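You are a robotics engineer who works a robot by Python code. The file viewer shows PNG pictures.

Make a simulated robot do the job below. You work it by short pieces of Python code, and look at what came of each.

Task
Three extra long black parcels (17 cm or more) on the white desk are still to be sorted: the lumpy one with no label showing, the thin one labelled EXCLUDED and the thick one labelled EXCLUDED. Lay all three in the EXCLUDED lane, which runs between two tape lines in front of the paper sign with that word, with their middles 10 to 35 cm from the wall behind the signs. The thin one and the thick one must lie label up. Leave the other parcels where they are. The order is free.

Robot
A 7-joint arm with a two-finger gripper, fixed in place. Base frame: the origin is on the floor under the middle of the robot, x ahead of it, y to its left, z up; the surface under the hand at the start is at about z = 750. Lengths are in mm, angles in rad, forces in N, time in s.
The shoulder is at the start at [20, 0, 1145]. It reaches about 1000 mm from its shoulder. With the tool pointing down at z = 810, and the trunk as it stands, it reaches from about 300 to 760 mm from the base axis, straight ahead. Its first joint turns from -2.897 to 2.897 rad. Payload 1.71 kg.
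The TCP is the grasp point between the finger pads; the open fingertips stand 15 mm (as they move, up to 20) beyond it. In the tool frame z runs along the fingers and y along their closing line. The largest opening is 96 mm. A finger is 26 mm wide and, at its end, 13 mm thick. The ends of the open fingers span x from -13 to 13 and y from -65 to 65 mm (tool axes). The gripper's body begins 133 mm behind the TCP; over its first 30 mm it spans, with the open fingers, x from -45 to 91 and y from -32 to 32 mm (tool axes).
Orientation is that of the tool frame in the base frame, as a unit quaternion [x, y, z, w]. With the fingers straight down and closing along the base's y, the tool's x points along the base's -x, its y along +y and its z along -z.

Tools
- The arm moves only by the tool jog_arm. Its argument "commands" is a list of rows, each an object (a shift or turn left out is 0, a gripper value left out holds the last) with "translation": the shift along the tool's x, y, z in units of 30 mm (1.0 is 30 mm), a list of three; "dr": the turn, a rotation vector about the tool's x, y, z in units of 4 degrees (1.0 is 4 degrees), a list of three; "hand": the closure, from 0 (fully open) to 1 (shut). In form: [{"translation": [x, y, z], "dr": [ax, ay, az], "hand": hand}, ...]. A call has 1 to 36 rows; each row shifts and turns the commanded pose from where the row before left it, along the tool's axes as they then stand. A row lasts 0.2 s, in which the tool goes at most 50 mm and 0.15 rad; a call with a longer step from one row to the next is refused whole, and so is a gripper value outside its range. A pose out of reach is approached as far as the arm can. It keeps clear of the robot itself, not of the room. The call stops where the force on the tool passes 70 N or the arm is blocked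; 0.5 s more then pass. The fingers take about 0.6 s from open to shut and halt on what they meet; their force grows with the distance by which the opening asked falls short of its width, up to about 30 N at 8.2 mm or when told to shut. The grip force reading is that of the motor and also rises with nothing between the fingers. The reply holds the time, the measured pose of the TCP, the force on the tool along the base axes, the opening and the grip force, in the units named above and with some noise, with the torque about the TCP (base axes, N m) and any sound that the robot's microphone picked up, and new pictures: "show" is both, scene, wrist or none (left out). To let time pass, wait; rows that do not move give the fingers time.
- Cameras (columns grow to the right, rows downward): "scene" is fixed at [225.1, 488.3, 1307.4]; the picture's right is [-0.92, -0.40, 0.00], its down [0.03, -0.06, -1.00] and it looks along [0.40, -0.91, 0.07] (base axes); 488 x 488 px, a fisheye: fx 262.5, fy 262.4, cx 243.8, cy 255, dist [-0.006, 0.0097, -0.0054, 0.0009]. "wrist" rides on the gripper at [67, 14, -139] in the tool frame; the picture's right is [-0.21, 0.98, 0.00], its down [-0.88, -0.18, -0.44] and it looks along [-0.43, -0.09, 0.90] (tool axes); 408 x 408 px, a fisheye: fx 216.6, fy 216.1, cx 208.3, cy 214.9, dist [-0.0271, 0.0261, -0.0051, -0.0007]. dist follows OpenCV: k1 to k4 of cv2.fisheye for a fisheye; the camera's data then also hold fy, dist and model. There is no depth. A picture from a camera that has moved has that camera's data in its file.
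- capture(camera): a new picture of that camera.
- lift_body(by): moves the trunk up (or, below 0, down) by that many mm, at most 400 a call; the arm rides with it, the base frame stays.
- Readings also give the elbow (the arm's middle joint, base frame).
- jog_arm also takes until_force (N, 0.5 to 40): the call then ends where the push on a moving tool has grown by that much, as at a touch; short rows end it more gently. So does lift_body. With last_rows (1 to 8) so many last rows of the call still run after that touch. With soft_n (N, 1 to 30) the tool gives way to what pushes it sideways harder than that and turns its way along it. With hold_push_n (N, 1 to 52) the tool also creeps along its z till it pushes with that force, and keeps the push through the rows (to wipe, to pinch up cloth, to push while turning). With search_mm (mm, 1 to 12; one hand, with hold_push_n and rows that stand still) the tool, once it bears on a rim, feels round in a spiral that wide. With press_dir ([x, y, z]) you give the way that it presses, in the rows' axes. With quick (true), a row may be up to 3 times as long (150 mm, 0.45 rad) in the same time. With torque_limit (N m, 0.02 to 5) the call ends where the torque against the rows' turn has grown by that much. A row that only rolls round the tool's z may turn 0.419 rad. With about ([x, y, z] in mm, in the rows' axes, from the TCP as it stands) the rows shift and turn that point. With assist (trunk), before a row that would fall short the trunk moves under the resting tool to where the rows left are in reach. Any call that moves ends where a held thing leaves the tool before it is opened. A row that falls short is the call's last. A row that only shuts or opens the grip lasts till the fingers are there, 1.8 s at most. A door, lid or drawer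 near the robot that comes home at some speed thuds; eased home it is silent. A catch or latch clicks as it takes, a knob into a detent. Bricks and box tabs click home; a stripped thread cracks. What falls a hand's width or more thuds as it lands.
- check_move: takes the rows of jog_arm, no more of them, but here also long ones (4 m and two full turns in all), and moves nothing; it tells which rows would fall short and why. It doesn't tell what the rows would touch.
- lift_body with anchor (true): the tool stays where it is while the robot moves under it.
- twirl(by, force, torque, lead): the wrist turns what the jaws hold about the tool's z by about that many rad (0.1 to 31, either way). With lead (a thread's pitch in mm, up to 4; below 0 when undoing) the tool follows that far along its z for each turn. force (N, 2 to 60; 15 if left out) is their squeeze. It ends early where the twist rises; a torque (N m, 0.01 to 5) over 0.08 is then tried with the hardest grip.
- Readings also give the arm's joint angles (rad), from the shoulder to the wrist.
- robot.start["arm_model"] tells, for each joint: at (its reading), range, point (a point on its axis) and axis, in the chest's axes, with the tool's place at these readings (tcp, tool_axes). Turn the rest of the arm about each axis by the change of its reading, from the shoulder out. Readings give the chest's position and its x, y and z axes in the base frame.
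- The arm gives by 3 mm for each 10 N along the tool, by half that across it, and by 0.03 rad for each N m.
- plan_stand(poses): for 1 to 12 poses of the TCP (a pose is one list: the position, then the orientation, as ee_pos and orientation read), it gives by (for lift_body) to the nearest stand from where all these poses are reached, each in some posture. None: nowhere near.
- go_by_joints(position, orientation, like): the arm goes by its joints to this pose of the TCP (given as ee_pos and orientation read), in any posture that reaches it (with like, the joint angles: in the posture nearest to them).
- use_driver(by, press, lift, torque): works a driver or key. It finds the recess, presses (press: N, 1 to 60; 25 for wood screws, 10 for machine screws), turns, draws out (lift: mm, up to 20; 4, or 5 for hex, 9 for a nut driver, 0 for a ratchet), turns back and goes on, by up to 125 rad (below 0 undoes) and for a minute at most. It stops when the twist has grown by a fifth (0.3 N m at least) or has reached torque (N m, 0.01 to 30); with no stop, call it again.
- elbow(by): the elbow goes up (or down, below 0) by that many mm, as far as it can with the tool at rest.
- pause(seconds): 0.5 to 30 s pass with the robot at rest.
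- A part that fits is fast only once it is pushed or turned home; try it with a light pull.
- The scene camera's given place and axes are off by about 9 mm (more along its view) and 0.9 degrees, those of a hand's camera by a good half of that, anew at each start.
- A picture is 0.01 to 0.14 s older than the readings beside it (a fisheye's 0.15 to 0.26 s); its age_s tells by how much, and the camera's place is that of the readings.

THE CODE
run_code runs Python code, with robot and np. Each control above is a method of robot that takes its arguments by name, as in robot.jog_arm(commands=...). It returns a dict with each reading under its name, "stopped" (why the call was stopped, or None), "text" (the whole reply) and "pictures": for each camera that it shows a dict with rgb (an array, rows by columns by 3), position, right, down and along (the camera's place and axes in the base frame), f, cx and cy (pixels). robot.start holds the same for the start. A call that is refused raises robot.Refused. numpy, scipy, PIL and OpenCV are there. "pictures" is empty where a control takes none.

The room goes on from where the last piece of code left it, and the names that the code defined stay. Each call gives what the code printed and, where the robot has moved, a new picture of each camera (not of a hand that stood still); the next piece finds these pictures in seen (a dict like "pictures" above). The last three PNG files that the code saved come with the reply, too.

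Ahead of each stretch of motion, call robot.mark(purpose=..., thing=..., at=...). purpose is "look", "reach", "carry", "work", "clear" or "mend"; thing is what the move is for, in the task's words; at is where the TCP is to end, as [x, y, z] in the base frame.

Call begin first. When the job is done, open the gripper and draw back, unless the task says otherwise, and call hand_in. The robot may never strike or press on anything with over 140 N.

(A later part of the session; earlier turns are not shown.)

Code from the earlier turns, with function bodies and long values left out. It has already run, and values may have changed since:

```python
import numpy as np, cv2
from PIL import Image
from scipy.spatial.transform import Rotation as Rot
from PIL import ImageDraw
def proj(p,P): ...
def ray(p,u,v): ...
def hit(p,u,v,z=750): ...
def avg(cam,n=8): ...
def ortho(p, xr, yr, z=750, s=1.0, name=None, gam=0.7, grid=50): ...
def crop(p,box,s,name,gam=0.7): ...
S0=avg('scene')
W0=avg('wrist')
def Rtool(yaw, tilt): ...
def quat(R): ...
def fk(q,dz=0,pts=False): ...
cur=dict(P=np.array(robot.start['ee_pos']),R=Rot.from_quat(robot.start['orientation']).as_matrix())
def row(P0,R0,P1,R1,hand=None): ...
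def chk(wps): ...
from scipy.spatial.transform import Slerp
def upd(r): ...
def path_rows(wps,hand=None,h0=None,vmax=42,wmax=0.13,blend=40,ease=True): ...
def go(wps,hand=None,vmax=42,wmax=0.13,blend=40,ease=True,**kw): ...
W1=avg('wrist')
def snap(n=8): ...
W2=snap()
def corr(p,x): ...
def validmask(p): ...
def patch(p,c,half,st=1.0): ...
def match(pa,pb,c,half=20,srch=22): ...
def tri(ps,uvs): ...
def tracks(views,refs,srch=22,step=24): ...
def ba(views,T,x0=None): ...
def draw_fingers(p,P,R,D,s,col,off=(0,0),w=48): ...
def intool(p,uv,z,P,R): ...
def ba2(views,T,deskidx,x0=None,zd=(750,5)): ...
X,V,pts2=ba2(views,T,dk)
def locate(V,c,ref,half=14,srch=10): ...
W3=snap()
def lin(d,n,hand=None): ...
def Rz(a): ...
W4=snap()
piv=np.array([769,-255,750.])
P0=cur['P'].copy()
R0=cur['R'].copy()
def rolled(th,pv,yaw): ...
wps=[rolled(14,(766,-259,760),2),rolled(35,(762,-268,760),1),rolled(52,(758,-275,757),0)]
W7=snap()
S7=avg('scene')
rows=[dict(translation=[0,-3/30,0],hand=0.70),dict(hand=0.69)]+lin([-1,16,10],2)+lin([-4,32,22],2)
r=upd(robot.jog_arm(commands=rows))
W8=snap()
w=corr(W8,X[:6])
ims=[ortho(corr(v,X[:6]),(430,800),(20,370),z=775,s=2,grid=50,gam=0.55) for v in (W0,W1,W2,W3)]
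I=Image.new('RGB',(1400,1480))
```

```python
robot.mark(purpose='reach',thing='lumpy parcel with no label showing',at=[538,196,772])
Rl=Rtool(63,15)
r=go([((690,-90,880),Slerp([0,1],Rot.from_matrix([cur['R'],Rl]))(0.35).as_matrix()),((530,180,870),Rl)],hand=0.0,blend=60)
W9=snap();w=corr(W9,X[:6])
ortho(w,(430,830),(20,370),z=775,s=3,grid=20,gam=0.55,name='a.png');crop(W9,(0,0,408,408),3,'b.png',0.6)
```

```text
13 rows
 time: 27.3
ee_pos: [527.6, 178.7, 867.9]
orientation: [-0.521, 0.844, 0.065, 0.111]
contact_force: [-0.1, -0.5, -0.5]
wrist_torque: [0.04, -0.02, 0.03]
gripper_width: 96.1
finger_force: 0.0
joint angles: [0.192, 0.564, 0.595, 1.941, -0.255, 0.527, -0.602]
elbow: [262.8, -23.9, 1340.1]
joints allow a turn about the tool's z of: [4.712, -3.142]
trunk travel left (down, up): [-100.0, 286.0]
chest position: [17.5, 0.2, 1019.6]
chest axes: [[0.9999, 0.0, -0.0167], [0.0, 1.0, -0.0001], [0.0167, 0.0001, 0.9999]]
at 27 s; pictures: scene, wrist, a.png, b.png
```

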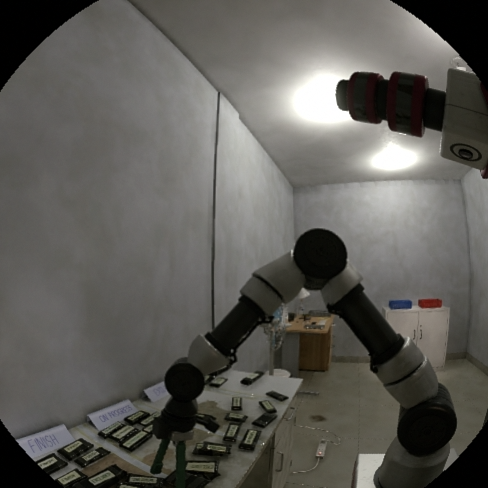

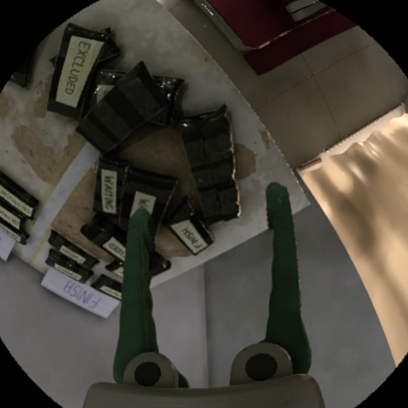

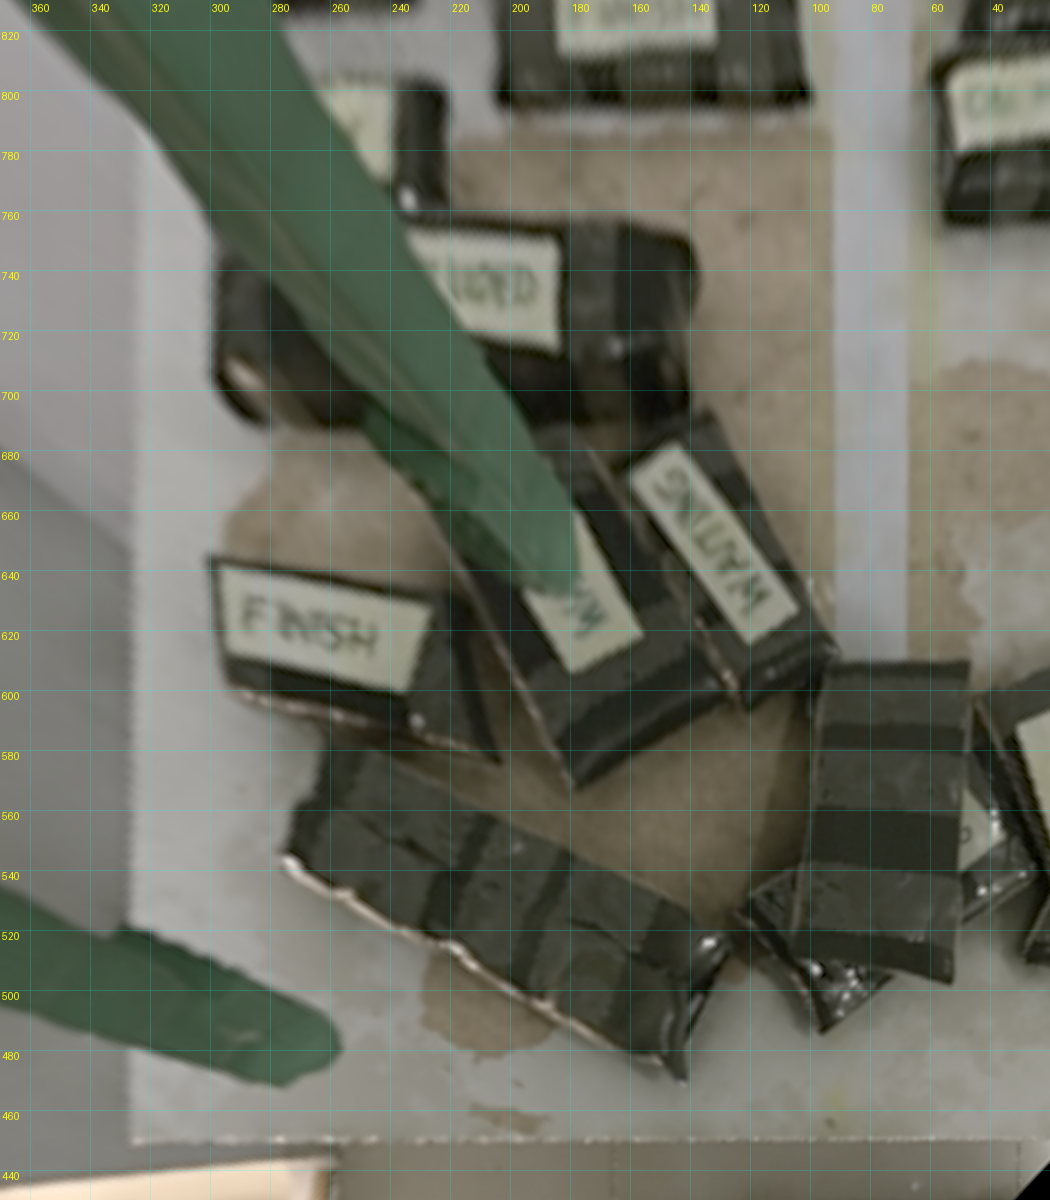

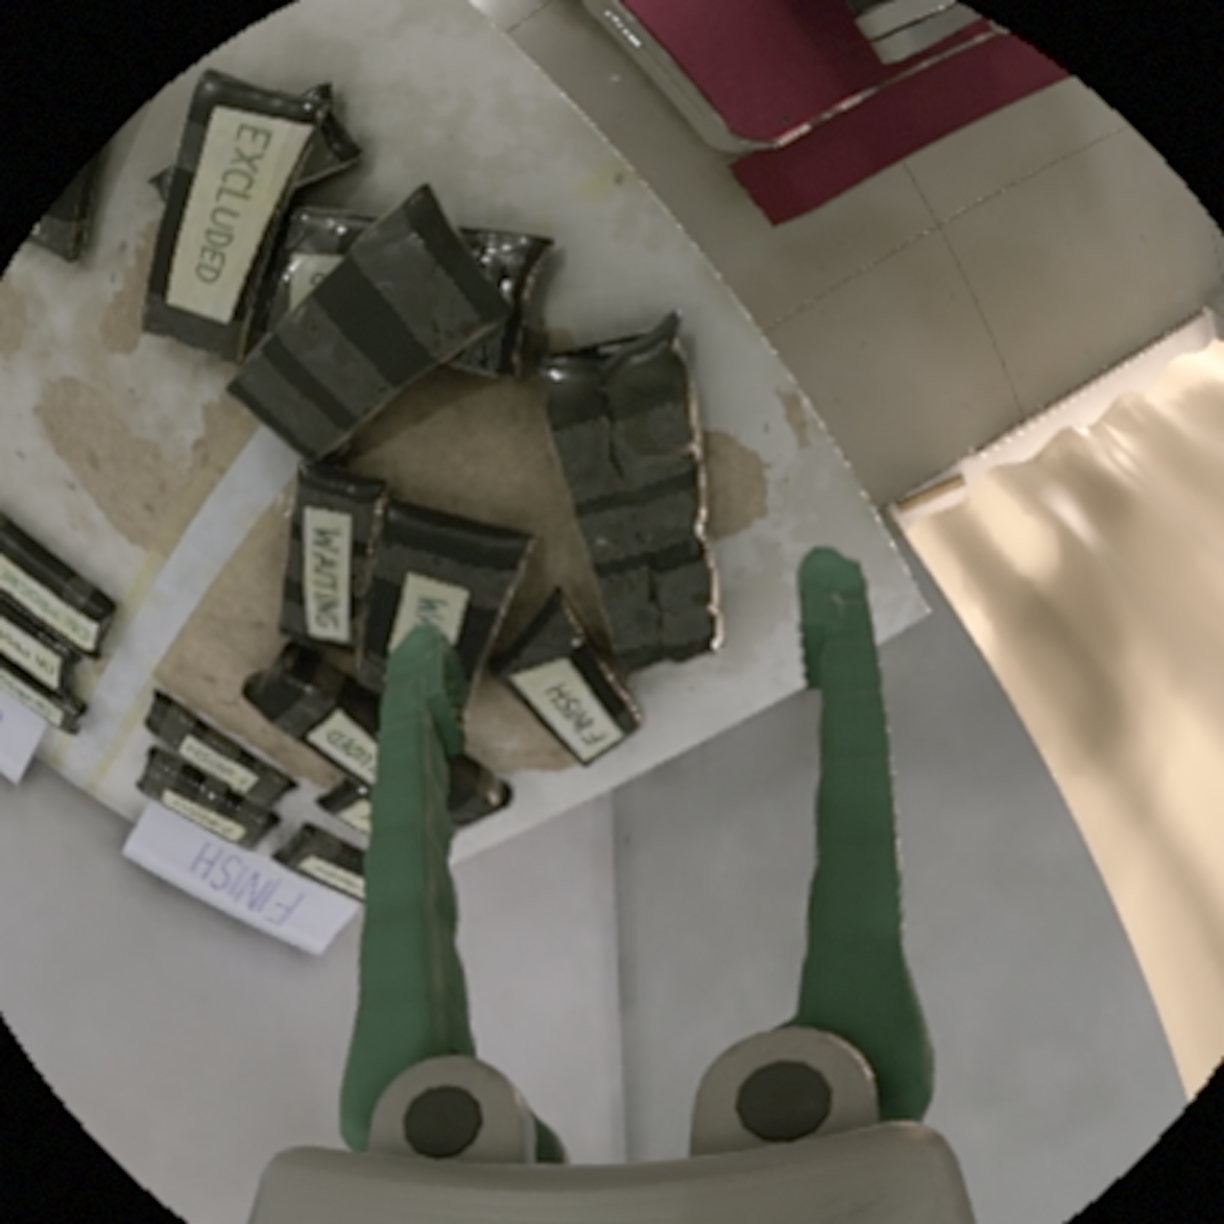

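```python
views=[W0,W1,W2,S0,W3,W4,W9,W8]
Vc=[corr(p,X[:6] if p['rgb'].shape[0]==408 else X[6:12]) for p in views]
T=tracks(Vc,[1,0],srch=14,step=30)
pts=np.array([tri([Vc[i] for i,_ in ob],[uv for _,uv in ob]) for ob in T])
keep=[k for k,P in enumerate(pts) if 740<P[2]<800 and max(np.linalg.norm(proj(Vc[i],P)-uv) for i,uv in T[k])<3]
T=[T[k] for k in keep];pts=pts[keep];print(len(T))
dk={k for k,P in enumerate(pts) if P[2]<752}
X2,V,pts2=ba2(views,T,dk,zd=(750,1))
for c in[(510,150,770),(525,205,772),(530,225,772),(735,190,783),(615,260,766),(650,135,766)]:print(c,locate(V,c,6,half=15))
w=V[6]
ortho(w,(450,630),(100,310),z=762,s=6,grid=20,gam=0.5,name='a.png')
ortho(corr(W9,X[:6]),(450,630),(100,310),z=762,s=3,grid=20,gam=0.5,name='b.png')
crop(W3,(280,270,390,360),10,'c.png',0.5)
```

```text
142
[  0.0291   1.2999 -13.6941   0.0014   0.0027   0.001    5.9921  -2.8103
 -10.5262   0.0072   0.0063   0.003    0.6409] [ 3.3 -1.5 -0.1  0.6  1.4 -0.   1.4  0.2  0.   0.4 -3.4  0.3  0.5  0.2
  1.2 -0.6 -1.2  0.7  0.6  0.3  0.6] 0.21856637016887365
(510, 150, 770) None
(525, 205, 772) None
(530, 225, 772) None
(735, 190, 783) (array([737. , 189.7, 783.1]), [6, 0, 1, 2, 3])
(615, 260, 766) None
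(650, 135, 766) (array([649.1, 134.4, 767.5]), [6, 0, 3])
at 27 s; pictures: a.png, b.png, c.png
```

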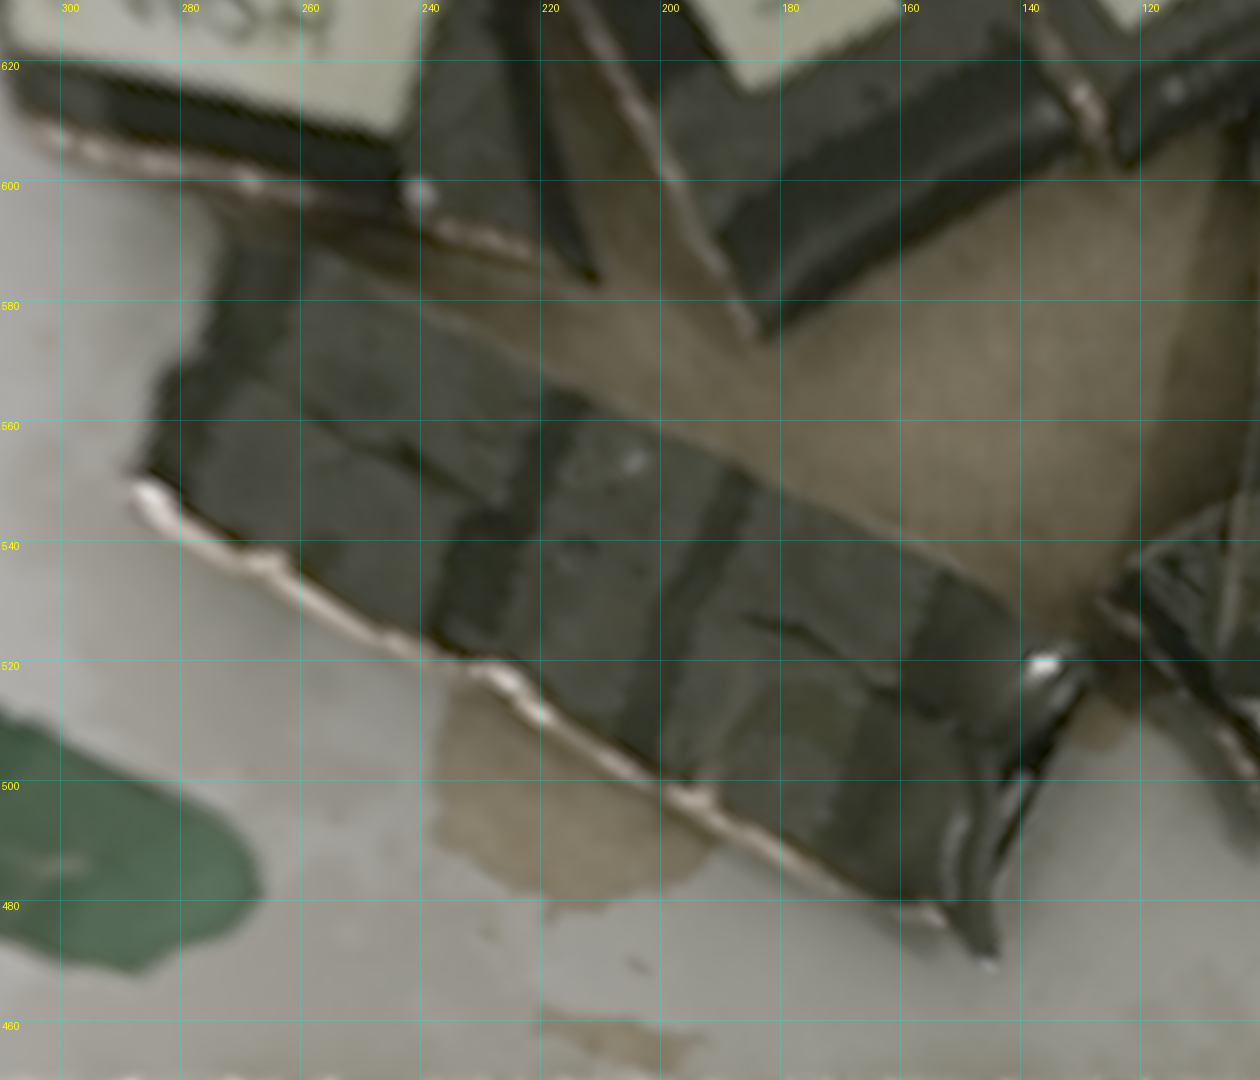

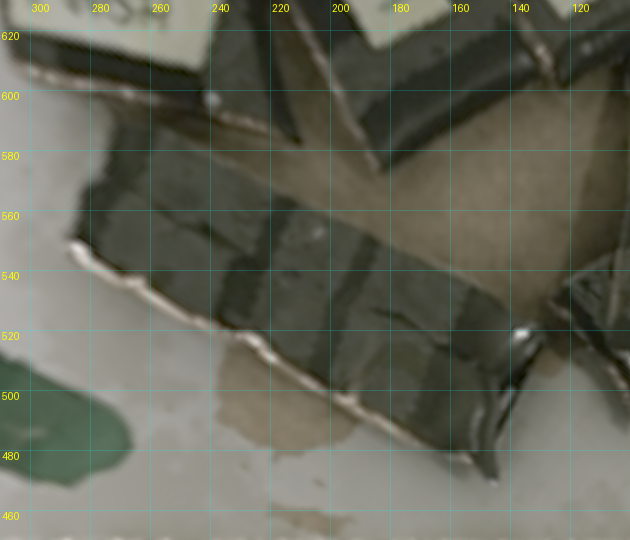

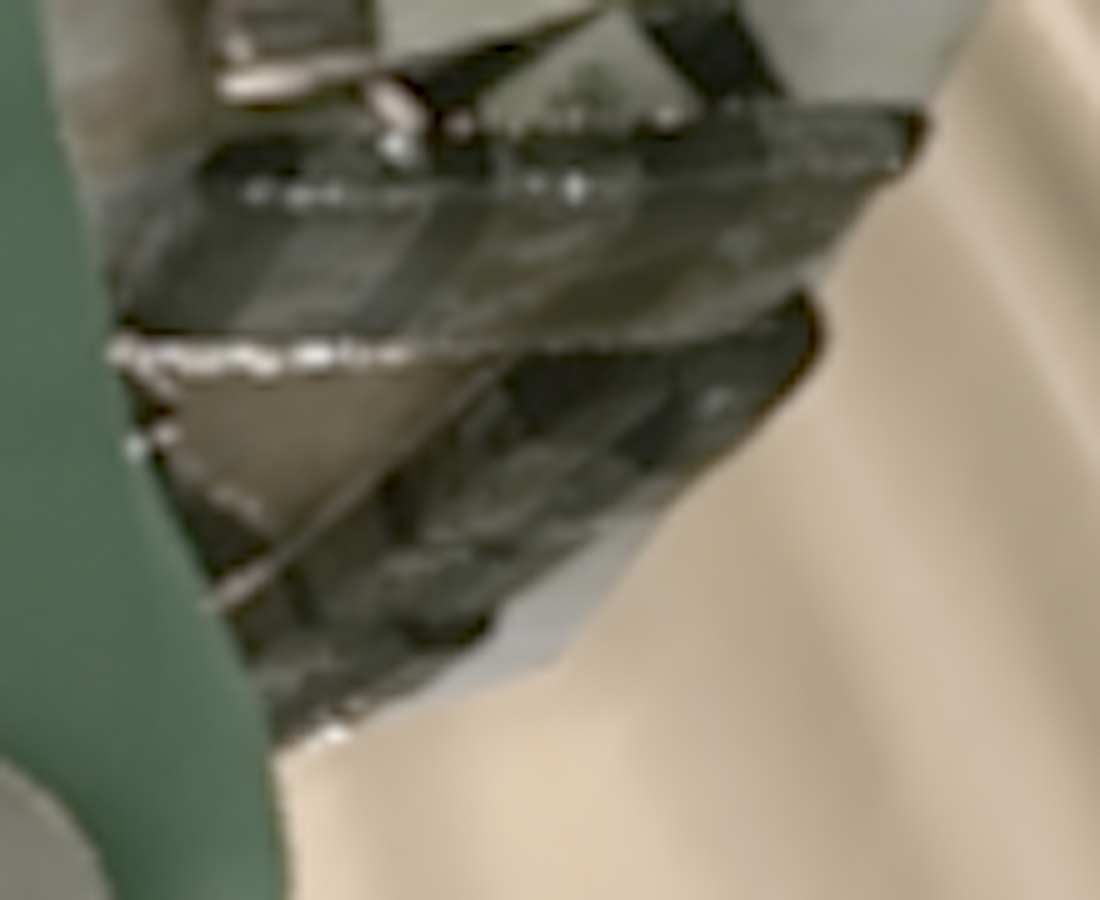

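```python
X=X2
robot.mark(purpose='reach',thing='lumpy parcel with no label showing',at=[525,203,772])
Rl=Rtool(63.5,15)
r=go([((525,202,806),Rl)],hand=0.315,vmax=25)
W10=snap();w=corr(W10,X[:6])
def foot(I,xr,yr,s,P,R,wd,z=16):
    D=ImageDraw.Draw(I)
    for sg in(1,-1):
        c=[np.array(P)+R@[x,sg*y,z] for x,y in[(-13,wd/2),(13,wd/2),(13,wd/2+16),(-13,wd/2+16),(-13,wd/2)]]
        D.line([((yr[1]-a[1])*s,(xr[1]-a[0])*s) for a in c],fill=(255,0,0))
    return I
for c in[(510,150,770),(525,195,772),(535,225,772),(555,255,772),(575,195,758)]:print(c,locate([corr(W9,X[:6]),w],c,0,half=13))
foot(ortho(w,(450,630),(100,310),z=765,s=6,grid=20,gam=0.5),(450,630),(100,310),6,cur['P'],cur['R'],66).save('a.png')
```

```text
5 rows
 time: 28.8
ee_pos: [525.8, 202.8, 808.5]
orientation: [-0.521, 0.843, 0.07, 0.115]
contact_force: [-0.9, 0.2, 0.6]
wrist_torque: [0.0, -0.03, 0.02]
gripper_width: 66.0
finger_force: 0.0
joint angles: [0.073, 0.672, 0.499, 1.96, -0.314, 0.38, -0.529]
elbow: [296.3, -3.0, 1313.2]
joints allow a turn about the tool's z of: [4.712, -3.142]
trunk travel left (down, up): [-100.0, 286.0]
chest position: [17.5, 0.1, 1019.6]
chest axes: [[0.9999, 0.0, -0.0167], [0.0, 1.0, 0.0], [0.0167, 0.0, 0.9999]]
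(510, 150, 770) (array([508.6, 147.9, 775.7]), [0, 1])
(525, 195, 772) (array([521.8, 188.4, 784.3]), [0, 1])
(535, 225, 772) (array([532.5, 219.3, 780.6]), [0, 1])
(555, 255, 772) None
(575, 195, 758) None
at 29 s; pictures: scene, wrist, a.png
```

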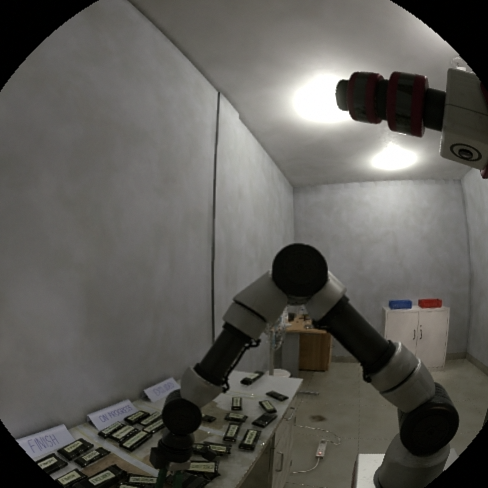

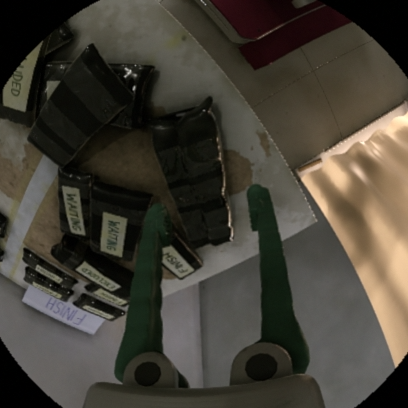

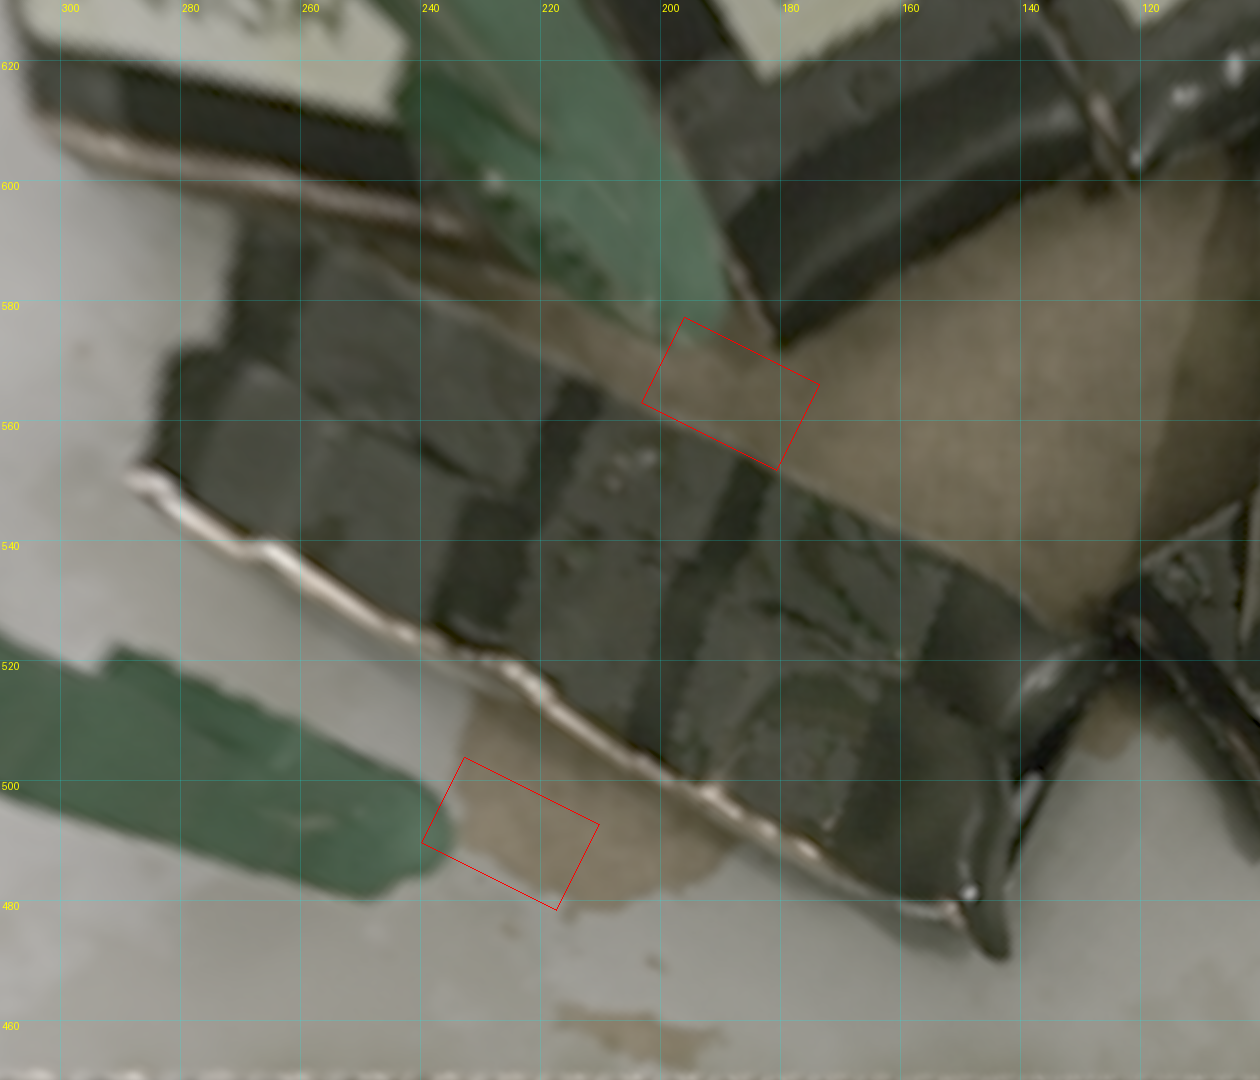

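```python
r=go([((525,200.5,772),Rl)],vmax=5,ease=False,until_force=4)
if r['ee_pos'][2]<775:
    W11=snap(4)
    r=upd(robot.jog_arm(commands=[dict(hand=0.51)]));print(r['text'])
W12=snap(4)
crop(W11,(110,60,310,300),4,'a.png',0.5);crop(W12,(110,60,310,300),4,'b.png',0.5)
```

```text
8 rows
 time: 30.9
ee_pos: [524.3, 199.3, 770.6]
orientation: [-0.523, 0.842, 0.071, 0.108]
contact_force: [0.6, 0.4, 0.3]
wrist_torque: [0.0, 0.01, -0.02]
gripper_width: 66.0
finger_force: 0.1
joint angles: [0.047, 0.742, 0.454, 1.96, -0.342, 0.321, -0.529]
elbow: [319.0, 5.6, 1292.9]
joints allow a turn about the tool's z of: [4.887, -3.142]
trunk travel left (down, up): [-100.0, 286.0]
chest position: [17.5, 0.1, 1019.6]
chest axes: [[0.9999, 0.0, -0.0167], [0.0, 1.0, 0.0], [0.0167, 0.0, 0.9999]]
time: 31.6
ee_pos: [524.9, 199.1, 770.7]
orientation: [-0.524, 0.842, 0.068, 0.107]
contact_force: [-0.1, 0.3, 0.0]
mean force: [0.26, 0.04, 0.04]
wrist_torque: [0.05, -0.03, -0.01]
gripper_width: 52.4
finger_force: 15.0
joint angles: [0.035, 0.738, 0.443, 1.958, -0.346, 0.323, -0.522]
elbow: [315.2, 4.2, 1293.7]
joints allow a turn about the tool's z of: [4.887, -3.142]
trunk travel left (down, up): [-100.0, 286.0]
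chest position: [17.5, 0.1, 1019.6]
chest axes: [[0.9999, 0.0, -0.0167], [0.0, 1.0, 0.0], [0.0167, 0.0, 0.9999]]
at 32 s; pictures: scene, wrist, a.png, b.png
```

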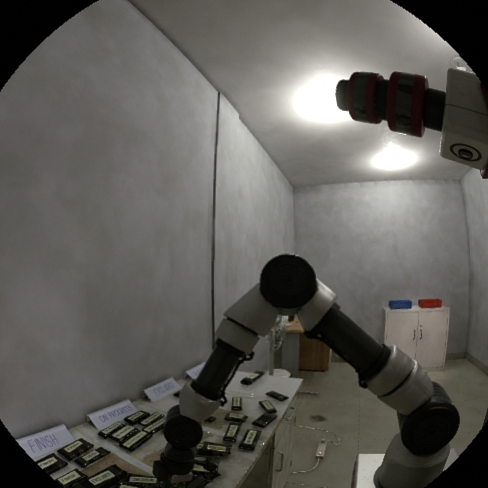

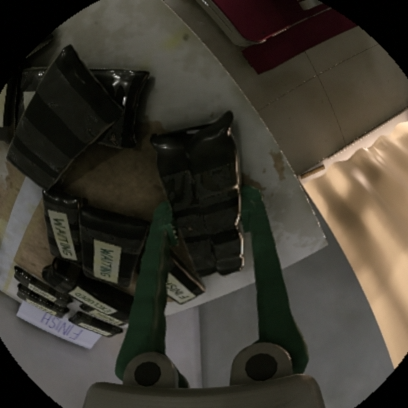

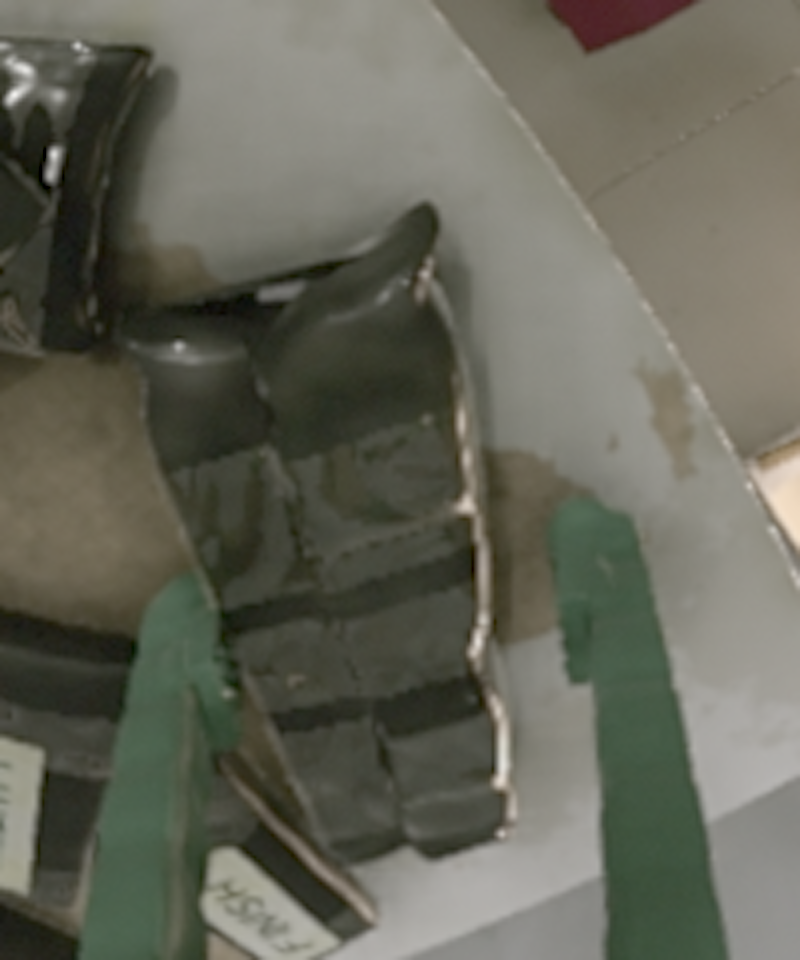

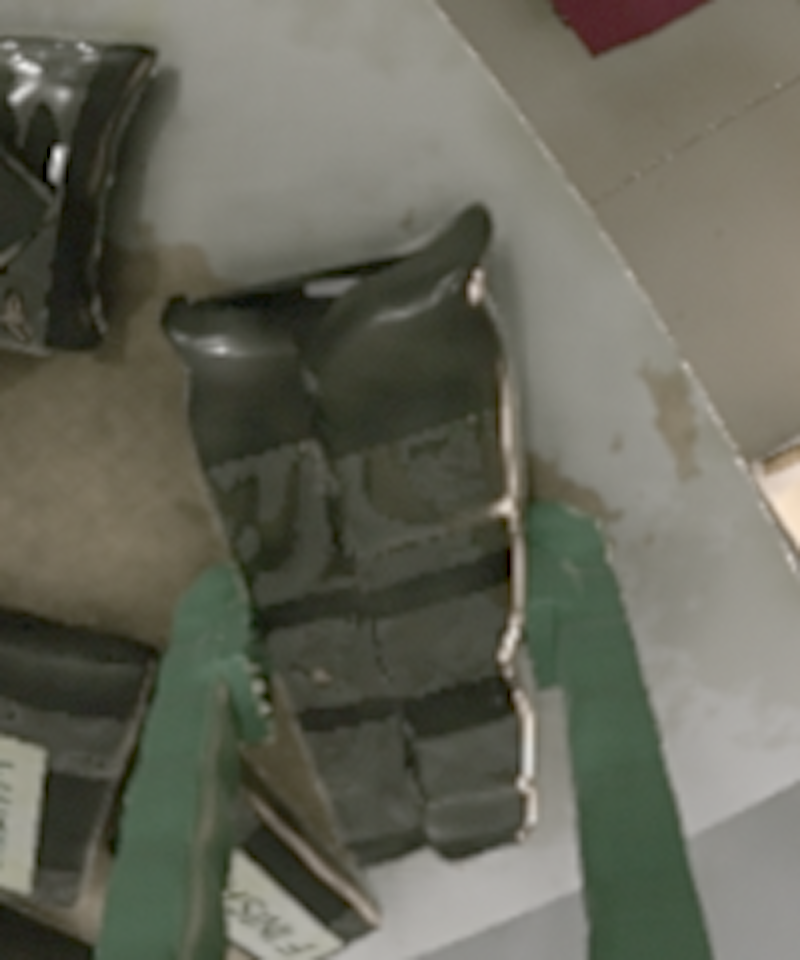

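```python
Rgr=cur['R'].copy();Pgr=cur['P'].copy()
robot.mark(purpose='carry',thing='lumpy parcel with no label showing',at=[755,-345,771])
r=go([(Pgr+[0,0,28],Rgr)],vmax=20)
W13=snap(4)
def flow(a,b,pts,h=9,s=8):
    out=[]
    A=cv2.resize(a['rgb'].mean(2).astype(np.float32)**0.5,None,fx=4,fy=4,interpolation=cv2.INTER_CUBIC);B=cv2.resize(b['rgb'].mean(2).astype(np.float32)**0.5,None,fx=4,fy=4,interpolation=cv2.INTER_CUBIC)
    for u,v in pts:
        m=cv2.matchTemplate(B[(v-h-s)*4:(v+h+s)*4,(u-h-s)*4:(u+h+s)*4],A[(v-h)*4:(v+h)*4,(u-h)*4:(u+h)*4],cv2.TM_CCOEFF_NORMED)
        i,j=np.unravel_index(m.argmax(),m.shape);out.append((float(j/4-s),float(i/4-s),round(float(m.max()),2)))
    return out
print(flow(W12,W13,[(228,120),(157,140),(204,210),(215,238),(218,268)]))
crop(W13,(110,60,310,300),4,'a.png',0.5)
Rp=Rz(-63.5)@Rgr
print(chk([((535,190,830),Rgr),((745,-340,830),Rp),((755,-345,771),Rp)]))
```

```text
3 rows
 time: 32.6
ee_pos: [523.2, 198.9, 800.3]
orientation: [-0.524, 0.842, 0.068, 0.107]
contact_force: [-0.2, 1.0, -0.5]
wrist_torque: [-0.01, -0.03, 0.04]
gripper_width: 52.4
finger_force: 14.6
joint angles: [0.065, 0.686, 0.487, 1.957, -0.321, 0.384, -0.532]
elbow: [302.7, -0.4, 1307.6]
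joints allow a turn about the tool's z of: [4.712, -3.142]
trunk travel left (down, up): [-100.0, 286.0]
chest position: [17.5, 0.1, 1019.6]
chest axes: [[0.9999, 0.0, -0.0167], [0.0, 1.0, -0.0001], [0.0167, 0.0001, 0.9999]]
[(0.0, 0.0, 0.94), (0.0, 0.0, 0.98), (0.0, 0.0, 0.96), (0.0, 0.0, 0.99), (0.0, 0.0, 0.99)]
would fall short: row 3 (row 3: the arm is stretched; short by 31.0 mm and 0.0 rad; no clear posture reaches the last pose from here; it does with the tool turned by [-0.175, -0.192, -0.052] rad about the base axes; with assist the robot looks for a place from which the rows are in reach)
at 33 s; pictures: scene, wrist, a.png
```

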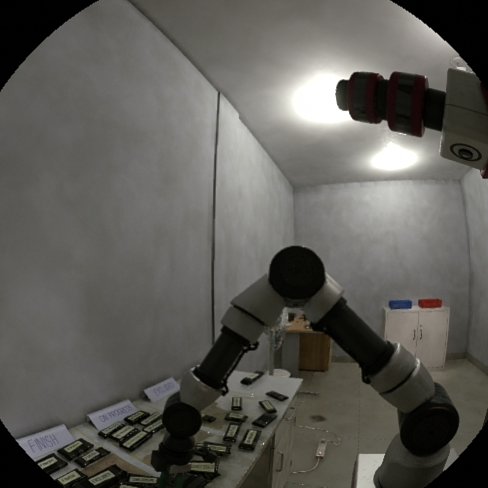

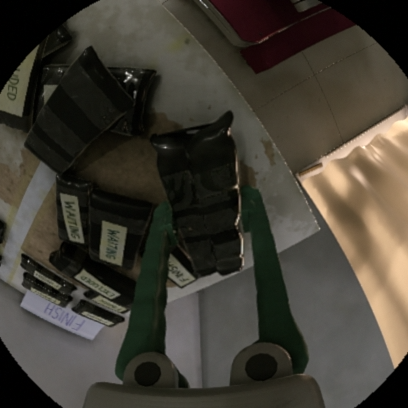

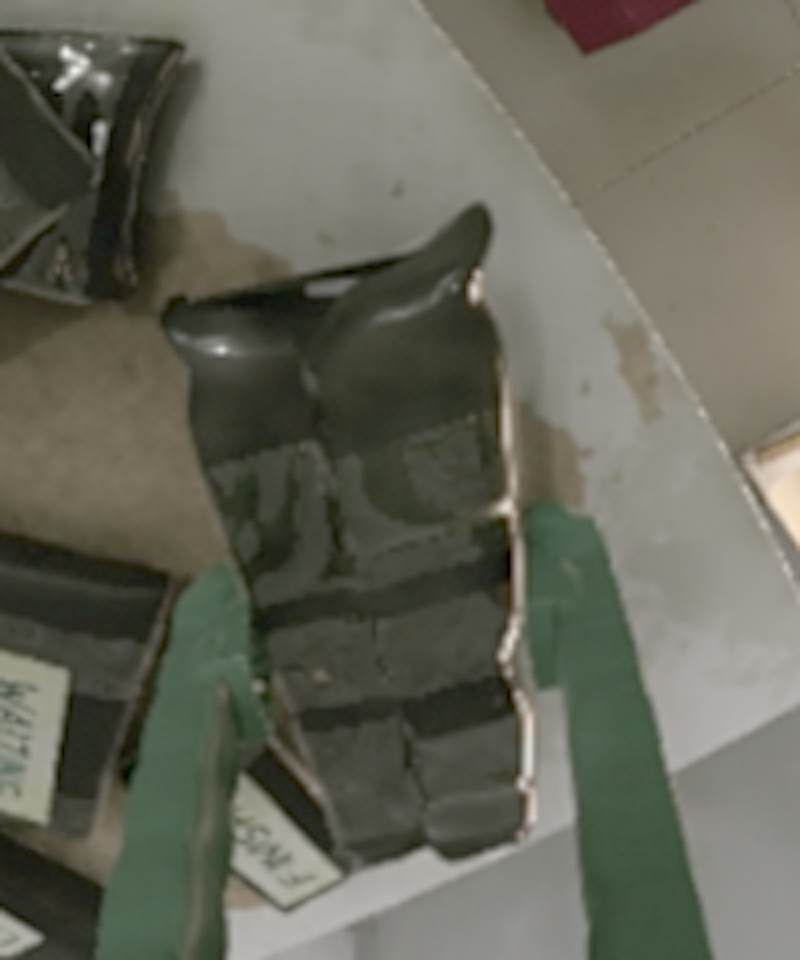

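```python
w=corr(W12,X[:6])
outl=[(165,310,764),(478,205,766),(510,350,768),(527,560,766),(530,835,768),(450,860,768),(360,865,768),(255,610,768),(190,400,768)]
OL=np.array([hit(w,u/4+110-.5,v/4+60-.5,z) for u,v,z in outl]);OLt=(OL-Pgr)@Rgr
print(np.round((OL-Pgr)@Rz(63.5),1))
I=ortho(corr(W4,X[:6]),(580,980),(-560,-180),z=758,s=2.8,grid=20);D=ImageDraw.Draw(I)
def poly(D,c,col,xr=(580,980),yr=(-560,-180),s=2.8):D.line([((yr[1]-a[1])*s,(xr[1]-a[0])*s) for a in list(c)+[c[0]]],fill=col,width=2)
poly(D,[(670,-261),(670,-293),(838,-291),(842,-259)],(255,255,0))
for P,yw in[((745,-342,770),0),((748,-342,770),0),((745,-345,770),-3),((742,-344,770),-2),((740,-343,770),0)]:
    Rp=Rz(-63.5+yw)@Rgr
    print(P,yw,chk([((535,190,830),Rgr),((735,-335,830),Rp),(P,Rp)])[:90])
poly(D,np.array([741,-343,771])+OLt@(Rz(-63.5)@Rgr).T,(255,0,0));I.save('a.png')
```

```text
[[-67.1 -22.9  -6.7]
 [-73.6  30.7  -4.7]
 [-48.1  31.9  -2.7]
 [ -1.8  30.   -4.7]
 [ 90.1  22.4  -2.7]
 [ 95.6  -0.6  -2.7]
 [ 91.1 -25.2  -2.7]
 [ -3.8 -25.1  -2.7]
 [-51.4 -22.7  -2.7]]
(745, -342, 770) 0 every row is in reach
(748, -342, 770) 0 every row is in reach
(745, -345, 770) -3 every row is in reach
(742, -344, 770) -2 every row is in reach
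(740, -343, 770) 0 every row is in reach
at 33 s; pictures: scene, wrist, a.png
```

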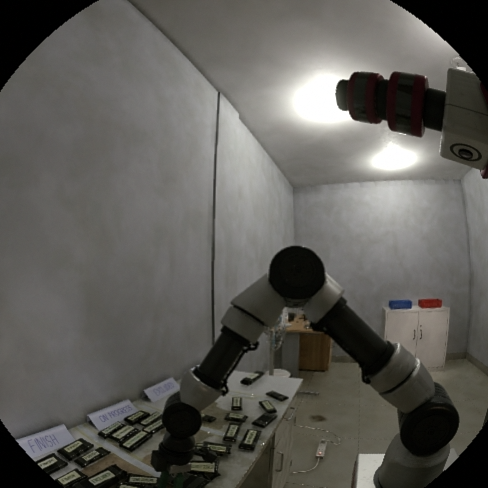

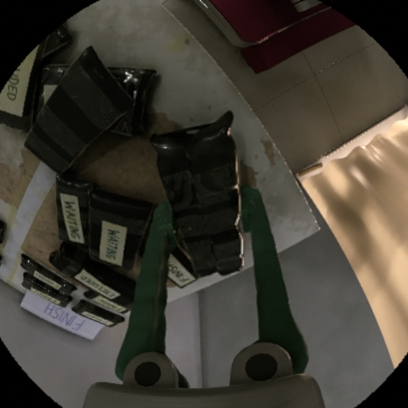

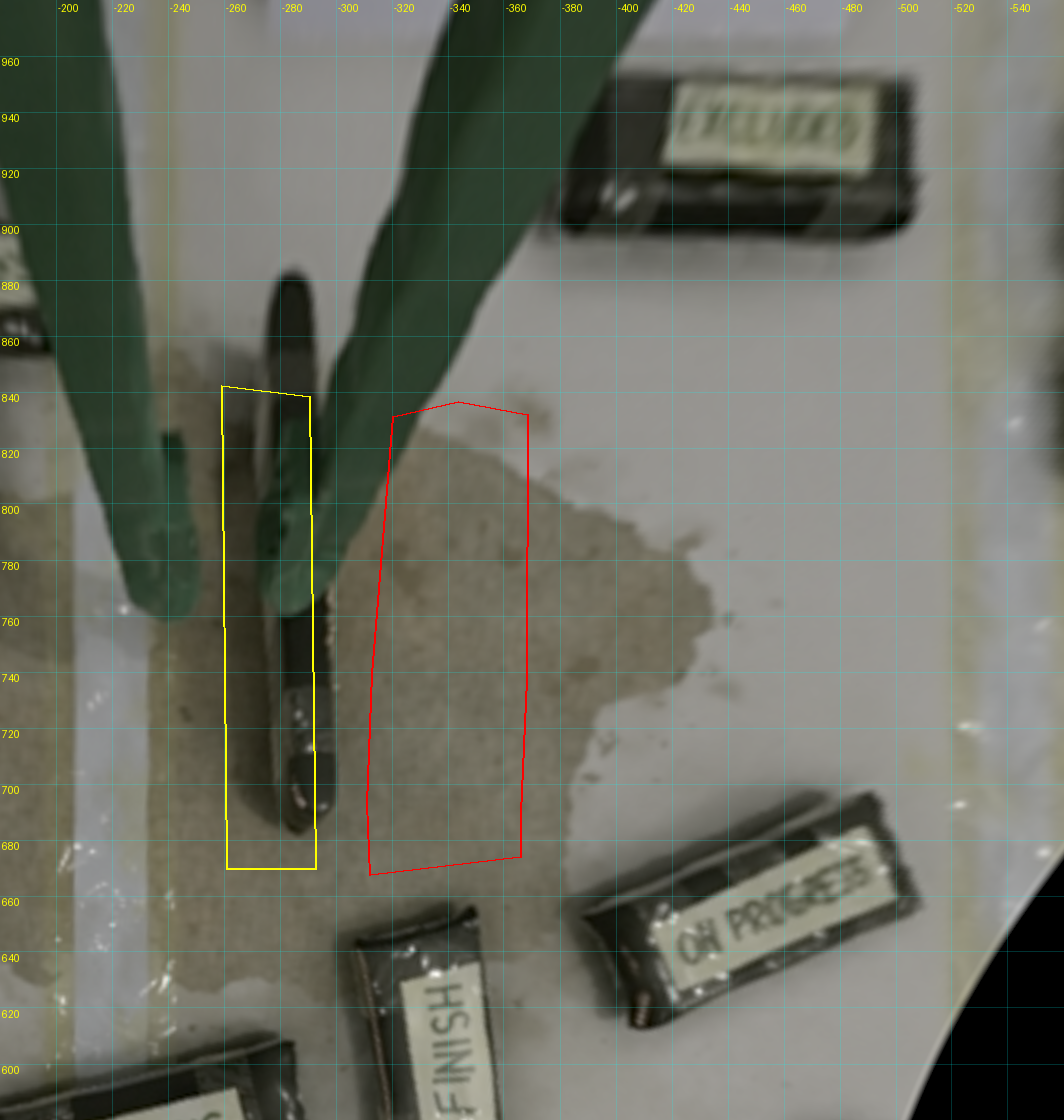

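```python
robot.mark(purpose='carry',thing='lumpy parcel with no label showing',at=[742,-342,771])
Rp=Rz(-63.0)@Rgr
r=go([((530,188,830),Rgr),((737,-336,826),Rp),((742,-342,782),Rp)],vmax=36,blend=30)
W14=snap(4);print(flow(W12,W14,[(228,120),(157,140),(204,210),(215,238),(218,268)]))
ortho(corr(W14,X[:6]),(580,980),(-560,-180),z=760,s=2.8,grid=20,name='a.png')
```

```text
20 rows
 time: 37.2
ee_pos: [741.6, -343.4, 778.8]
orientation: [-0.007, 0.992, 0.007, 0.126]
contact_force: [-0.1, 0.5, -1.5]
wrist_torque: [0.0, 0.02, -0.03]
gripper_width: 52.4
finger_force: 14.4
joint angles: [0.574, 1.265, 0.271, 0.635, -0.131, 1.026, -0.476]
elbow: [355.3, -207.3, 1105.6]
joints allow a turn about the tool's z of: [3.491, -2.618]
trunk travel left (down, up): [-100.0, 286.0]
chest position: [17.1, 0.1, 1020.1]
chest axes: [[0.9999, 0.0, -0.0168], [0.0, 1.0, 0.0001], [0.0168, -0.0001, 0.9999]]
[(-0.5, 0.5, 0.88), (0.25, 2.75, 0.64), (-1.25, 0.0, 0.87), (-0.25, 0.25, 0.86), (0.0, 0.0, 0.98)]
at 37 s; pictures: scene, wrist, a.png
```

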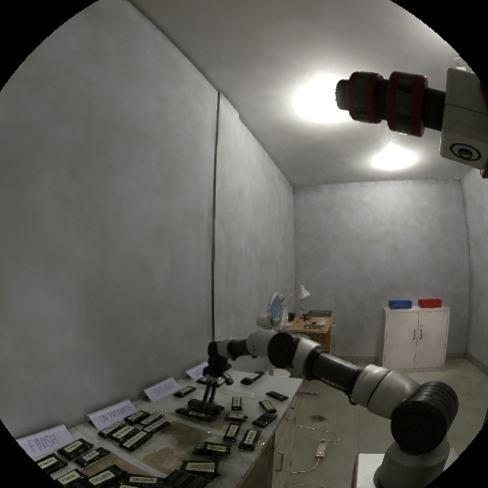

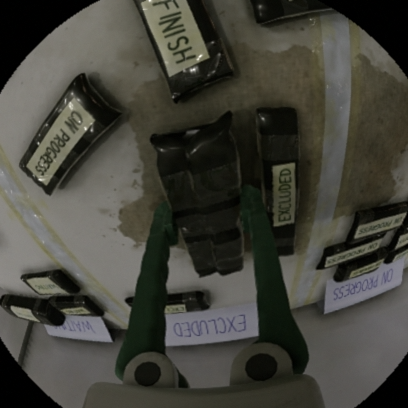

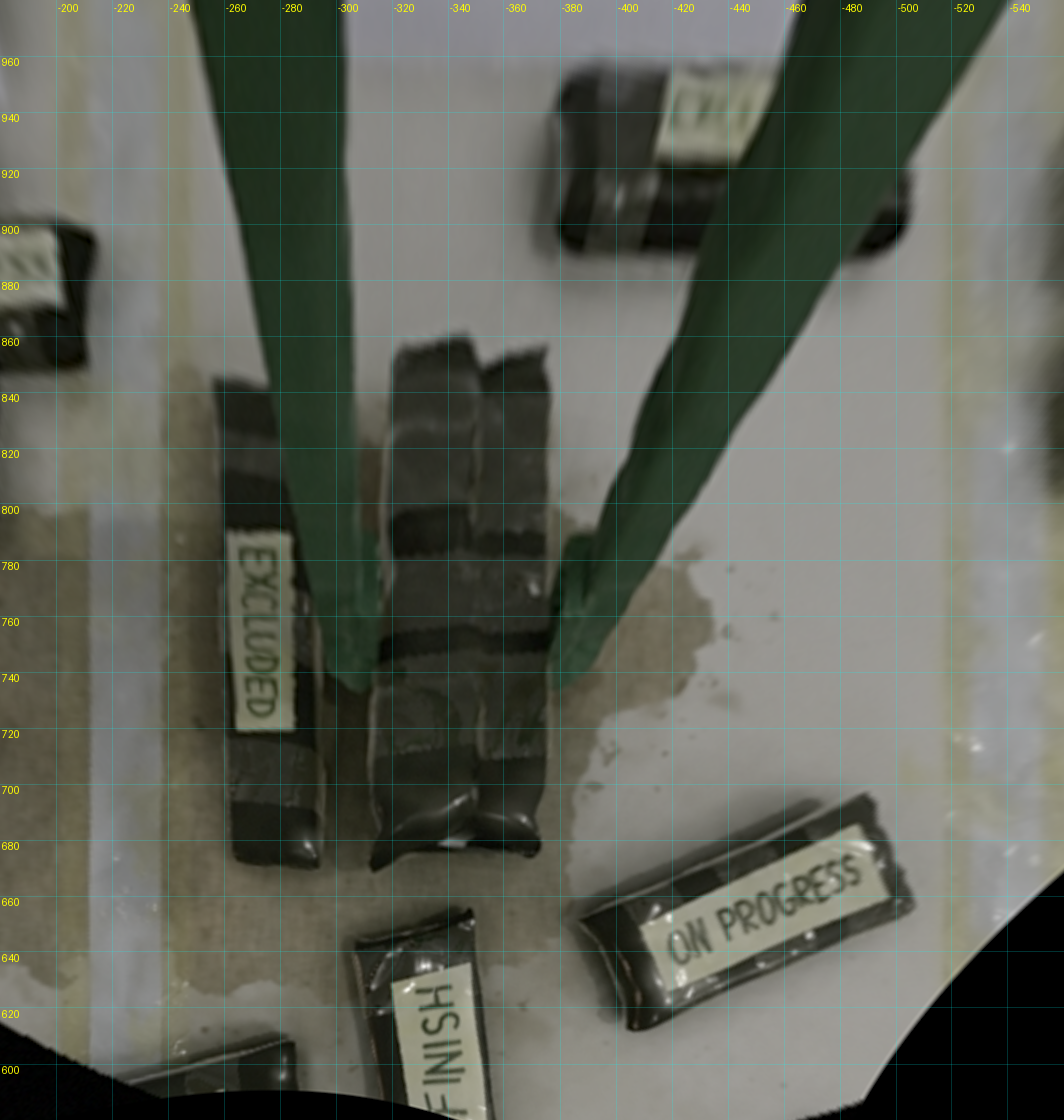

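```python
r=upd(robot.jog_arm(commands=lin([0,0,-10],5),until_force=2.5));print(r['text'])
robot.mark(purpose='clear',thing='lumpy parcel with no label showing',at=[736,-343,835])
r=upd(robot.jog_arm(commands=[dict(hand=0.37)]));print(r['text'])
Rt=Rtool(88.5,32)
print(chk([((736,-343,840),cur['R']),((720,-250,860),Rtool(15,18)),((735,200,835),Rt),((735,214,772),Rt),((730,205,835),Rt),((715,-100,835),Rtool(45,32)),((757,-415,835),Rtool(0,32)),((765,-420,770),Rtool(0,32))]))
```

```text
time: 38.9
ee_pos: [742.4, -341.3, 771.5]
orientation: [-0.006, 0.992, 0.007, 0.125]
contact_force: [0.1, -0.4, 1.2]
wrist_torque: [0.0, -0.02, 0.0]
gripper_width: 52.1
finger_force: 14.8
joint angles: [0.569, 1.281, 0.269, 0.627, -0.133, 1.019, -0.475]
elbow: [361.6, -205.9, 1101.9]
joints allow a turn about the tool's z of: [3.665, -2.618]
trunk travel left (down, up): [-100.0, 285.0]
chest position: [17.0, 0.2, 1020.0]
chest axes: [[0.9999, 0.0, -0.0167], [0.0, 1.0, 0.0], [0.0167, 0.0, 0.9999]]
stopped in row 5: the force on the tool changed by as much as was asked; the commanded pose now lies on the row's line, as far along as the tool got
time: 39.9
ee_pos: [741.0, -341.7, 771.1]
orientation: [-0.006, 0.992, 0.008, 0.123]
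contact_force: [-0.7, 0.1, -0.1]
mean force: [-0.22, -0.07, 0.22]
wrist_torque: [0.04, -0.01, -0.02]
gripper_width: 59.8
finger_force: 0.2
joint angles: [0.569, 1.279, 0.267, 0.628, -0.133, 1.021, -0.473]
elbow: [361.6, -205.9, 1101.9]
joints allow a turn about the tool's z of: [3.665, -2.618]
trunk travel left (down, up): [-100.0, 285.0]
chest position: [17.1, 0.2, 1020.0]
chest axes: [[0.9999, 0.0, -0.0167], [0.0, 1.0, 0.0], [0.0167, 0.0, 0.9999]]
every row is in reach
at 40 s; pictures: scene, wrist
```

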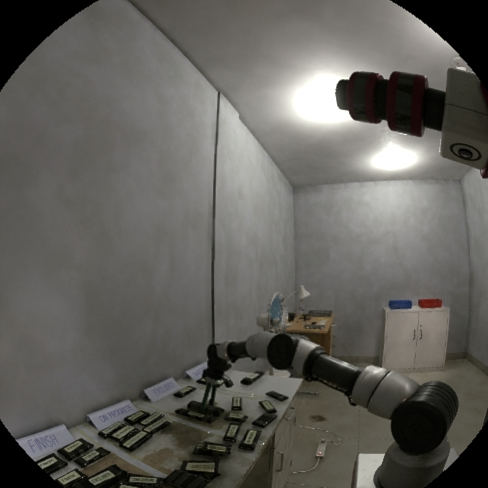

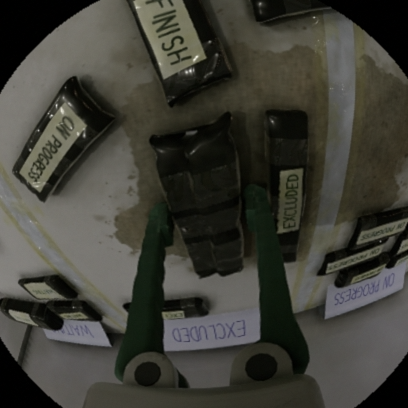

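```python
r=go([((735,-342,825),cur['R'])],vmax=30,ease=False)
robot.mark(purpose='reach',thing='thick parcel labelled EXCLUDED',at=[736,214,772])
r=go([((715,-150,850),Rtool(35,21)),((736,210,825),Rt)],hand=0.35,blend=80)
W15=snap();w=corr(W15,X[:6]);S15=avg('scene')
ims=[foot(ortho(w,(640,840),(110,330),z=z,s=5,grid=20,gam=0.5),(640,840),(110,330),5,[736,214,772],cur['R'],62,z=10) for z in(760,780)]
ims[0].save('a.png');ims[1].save('b.png')
```

```text
2 rows
 time: 40.8
ee_pos: [734.9, -343.2, 826.3]
orientation: [-0.006, 0.992, 0.008, 0.123]
contact_force: [0.4, 0.9, 0.9]
wrist_torque: [0.03, 0.02, 0.0]
gripper_width: 59.8
finger_force: 0.0
joint angles: [0.579, 1.19, 0.269, 0.66, -0.124, 1.079, -0.471]
elbow: [349.2, -204.9, 1136.6]
joints allow a turn about the tool's z of: [3.665, -2.618]
trunk travel left (down, up): [-100.0, 285.0]
chest position: [17.3, 0.1, 1020.0]
chest axes: [[0.9999, 0.0, -0.017], [0.0, 1.0, 0.0001], [0.017, -0.0001, 0.9999]]
15 rows
 time: 44.3
ee_pos: [736.3, 210.8, 821.1]
orientation: [-0.672, 0.689, 0.187, 0.198]
contact_force: [0.7, -0.3, -0.2]
wrist_torque: [0.03, -0.01, 0.01]
gripper_width: 63.2
finger_force: 0.0
joint angles: [0.176, 1.216, 0.773, 0.92, -0.202, 1.023, -1.347]
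elbow: [407.5, -41.1, 1136.2]
joints allow a turn about the tool's z of: [4.712, -1.745]
trunk travel left (down, up): [-100.0, 285.0]
chest position: [17.1, 0.1, 1020.1]
chest axes: [[0.9999, 0.0, -0.0167], [0.0, 1.0, 0.0001], [0.0167, -0.0001, 0.9999]]
at 44 s; pictures: scene, wrist, a.png, b.png
```

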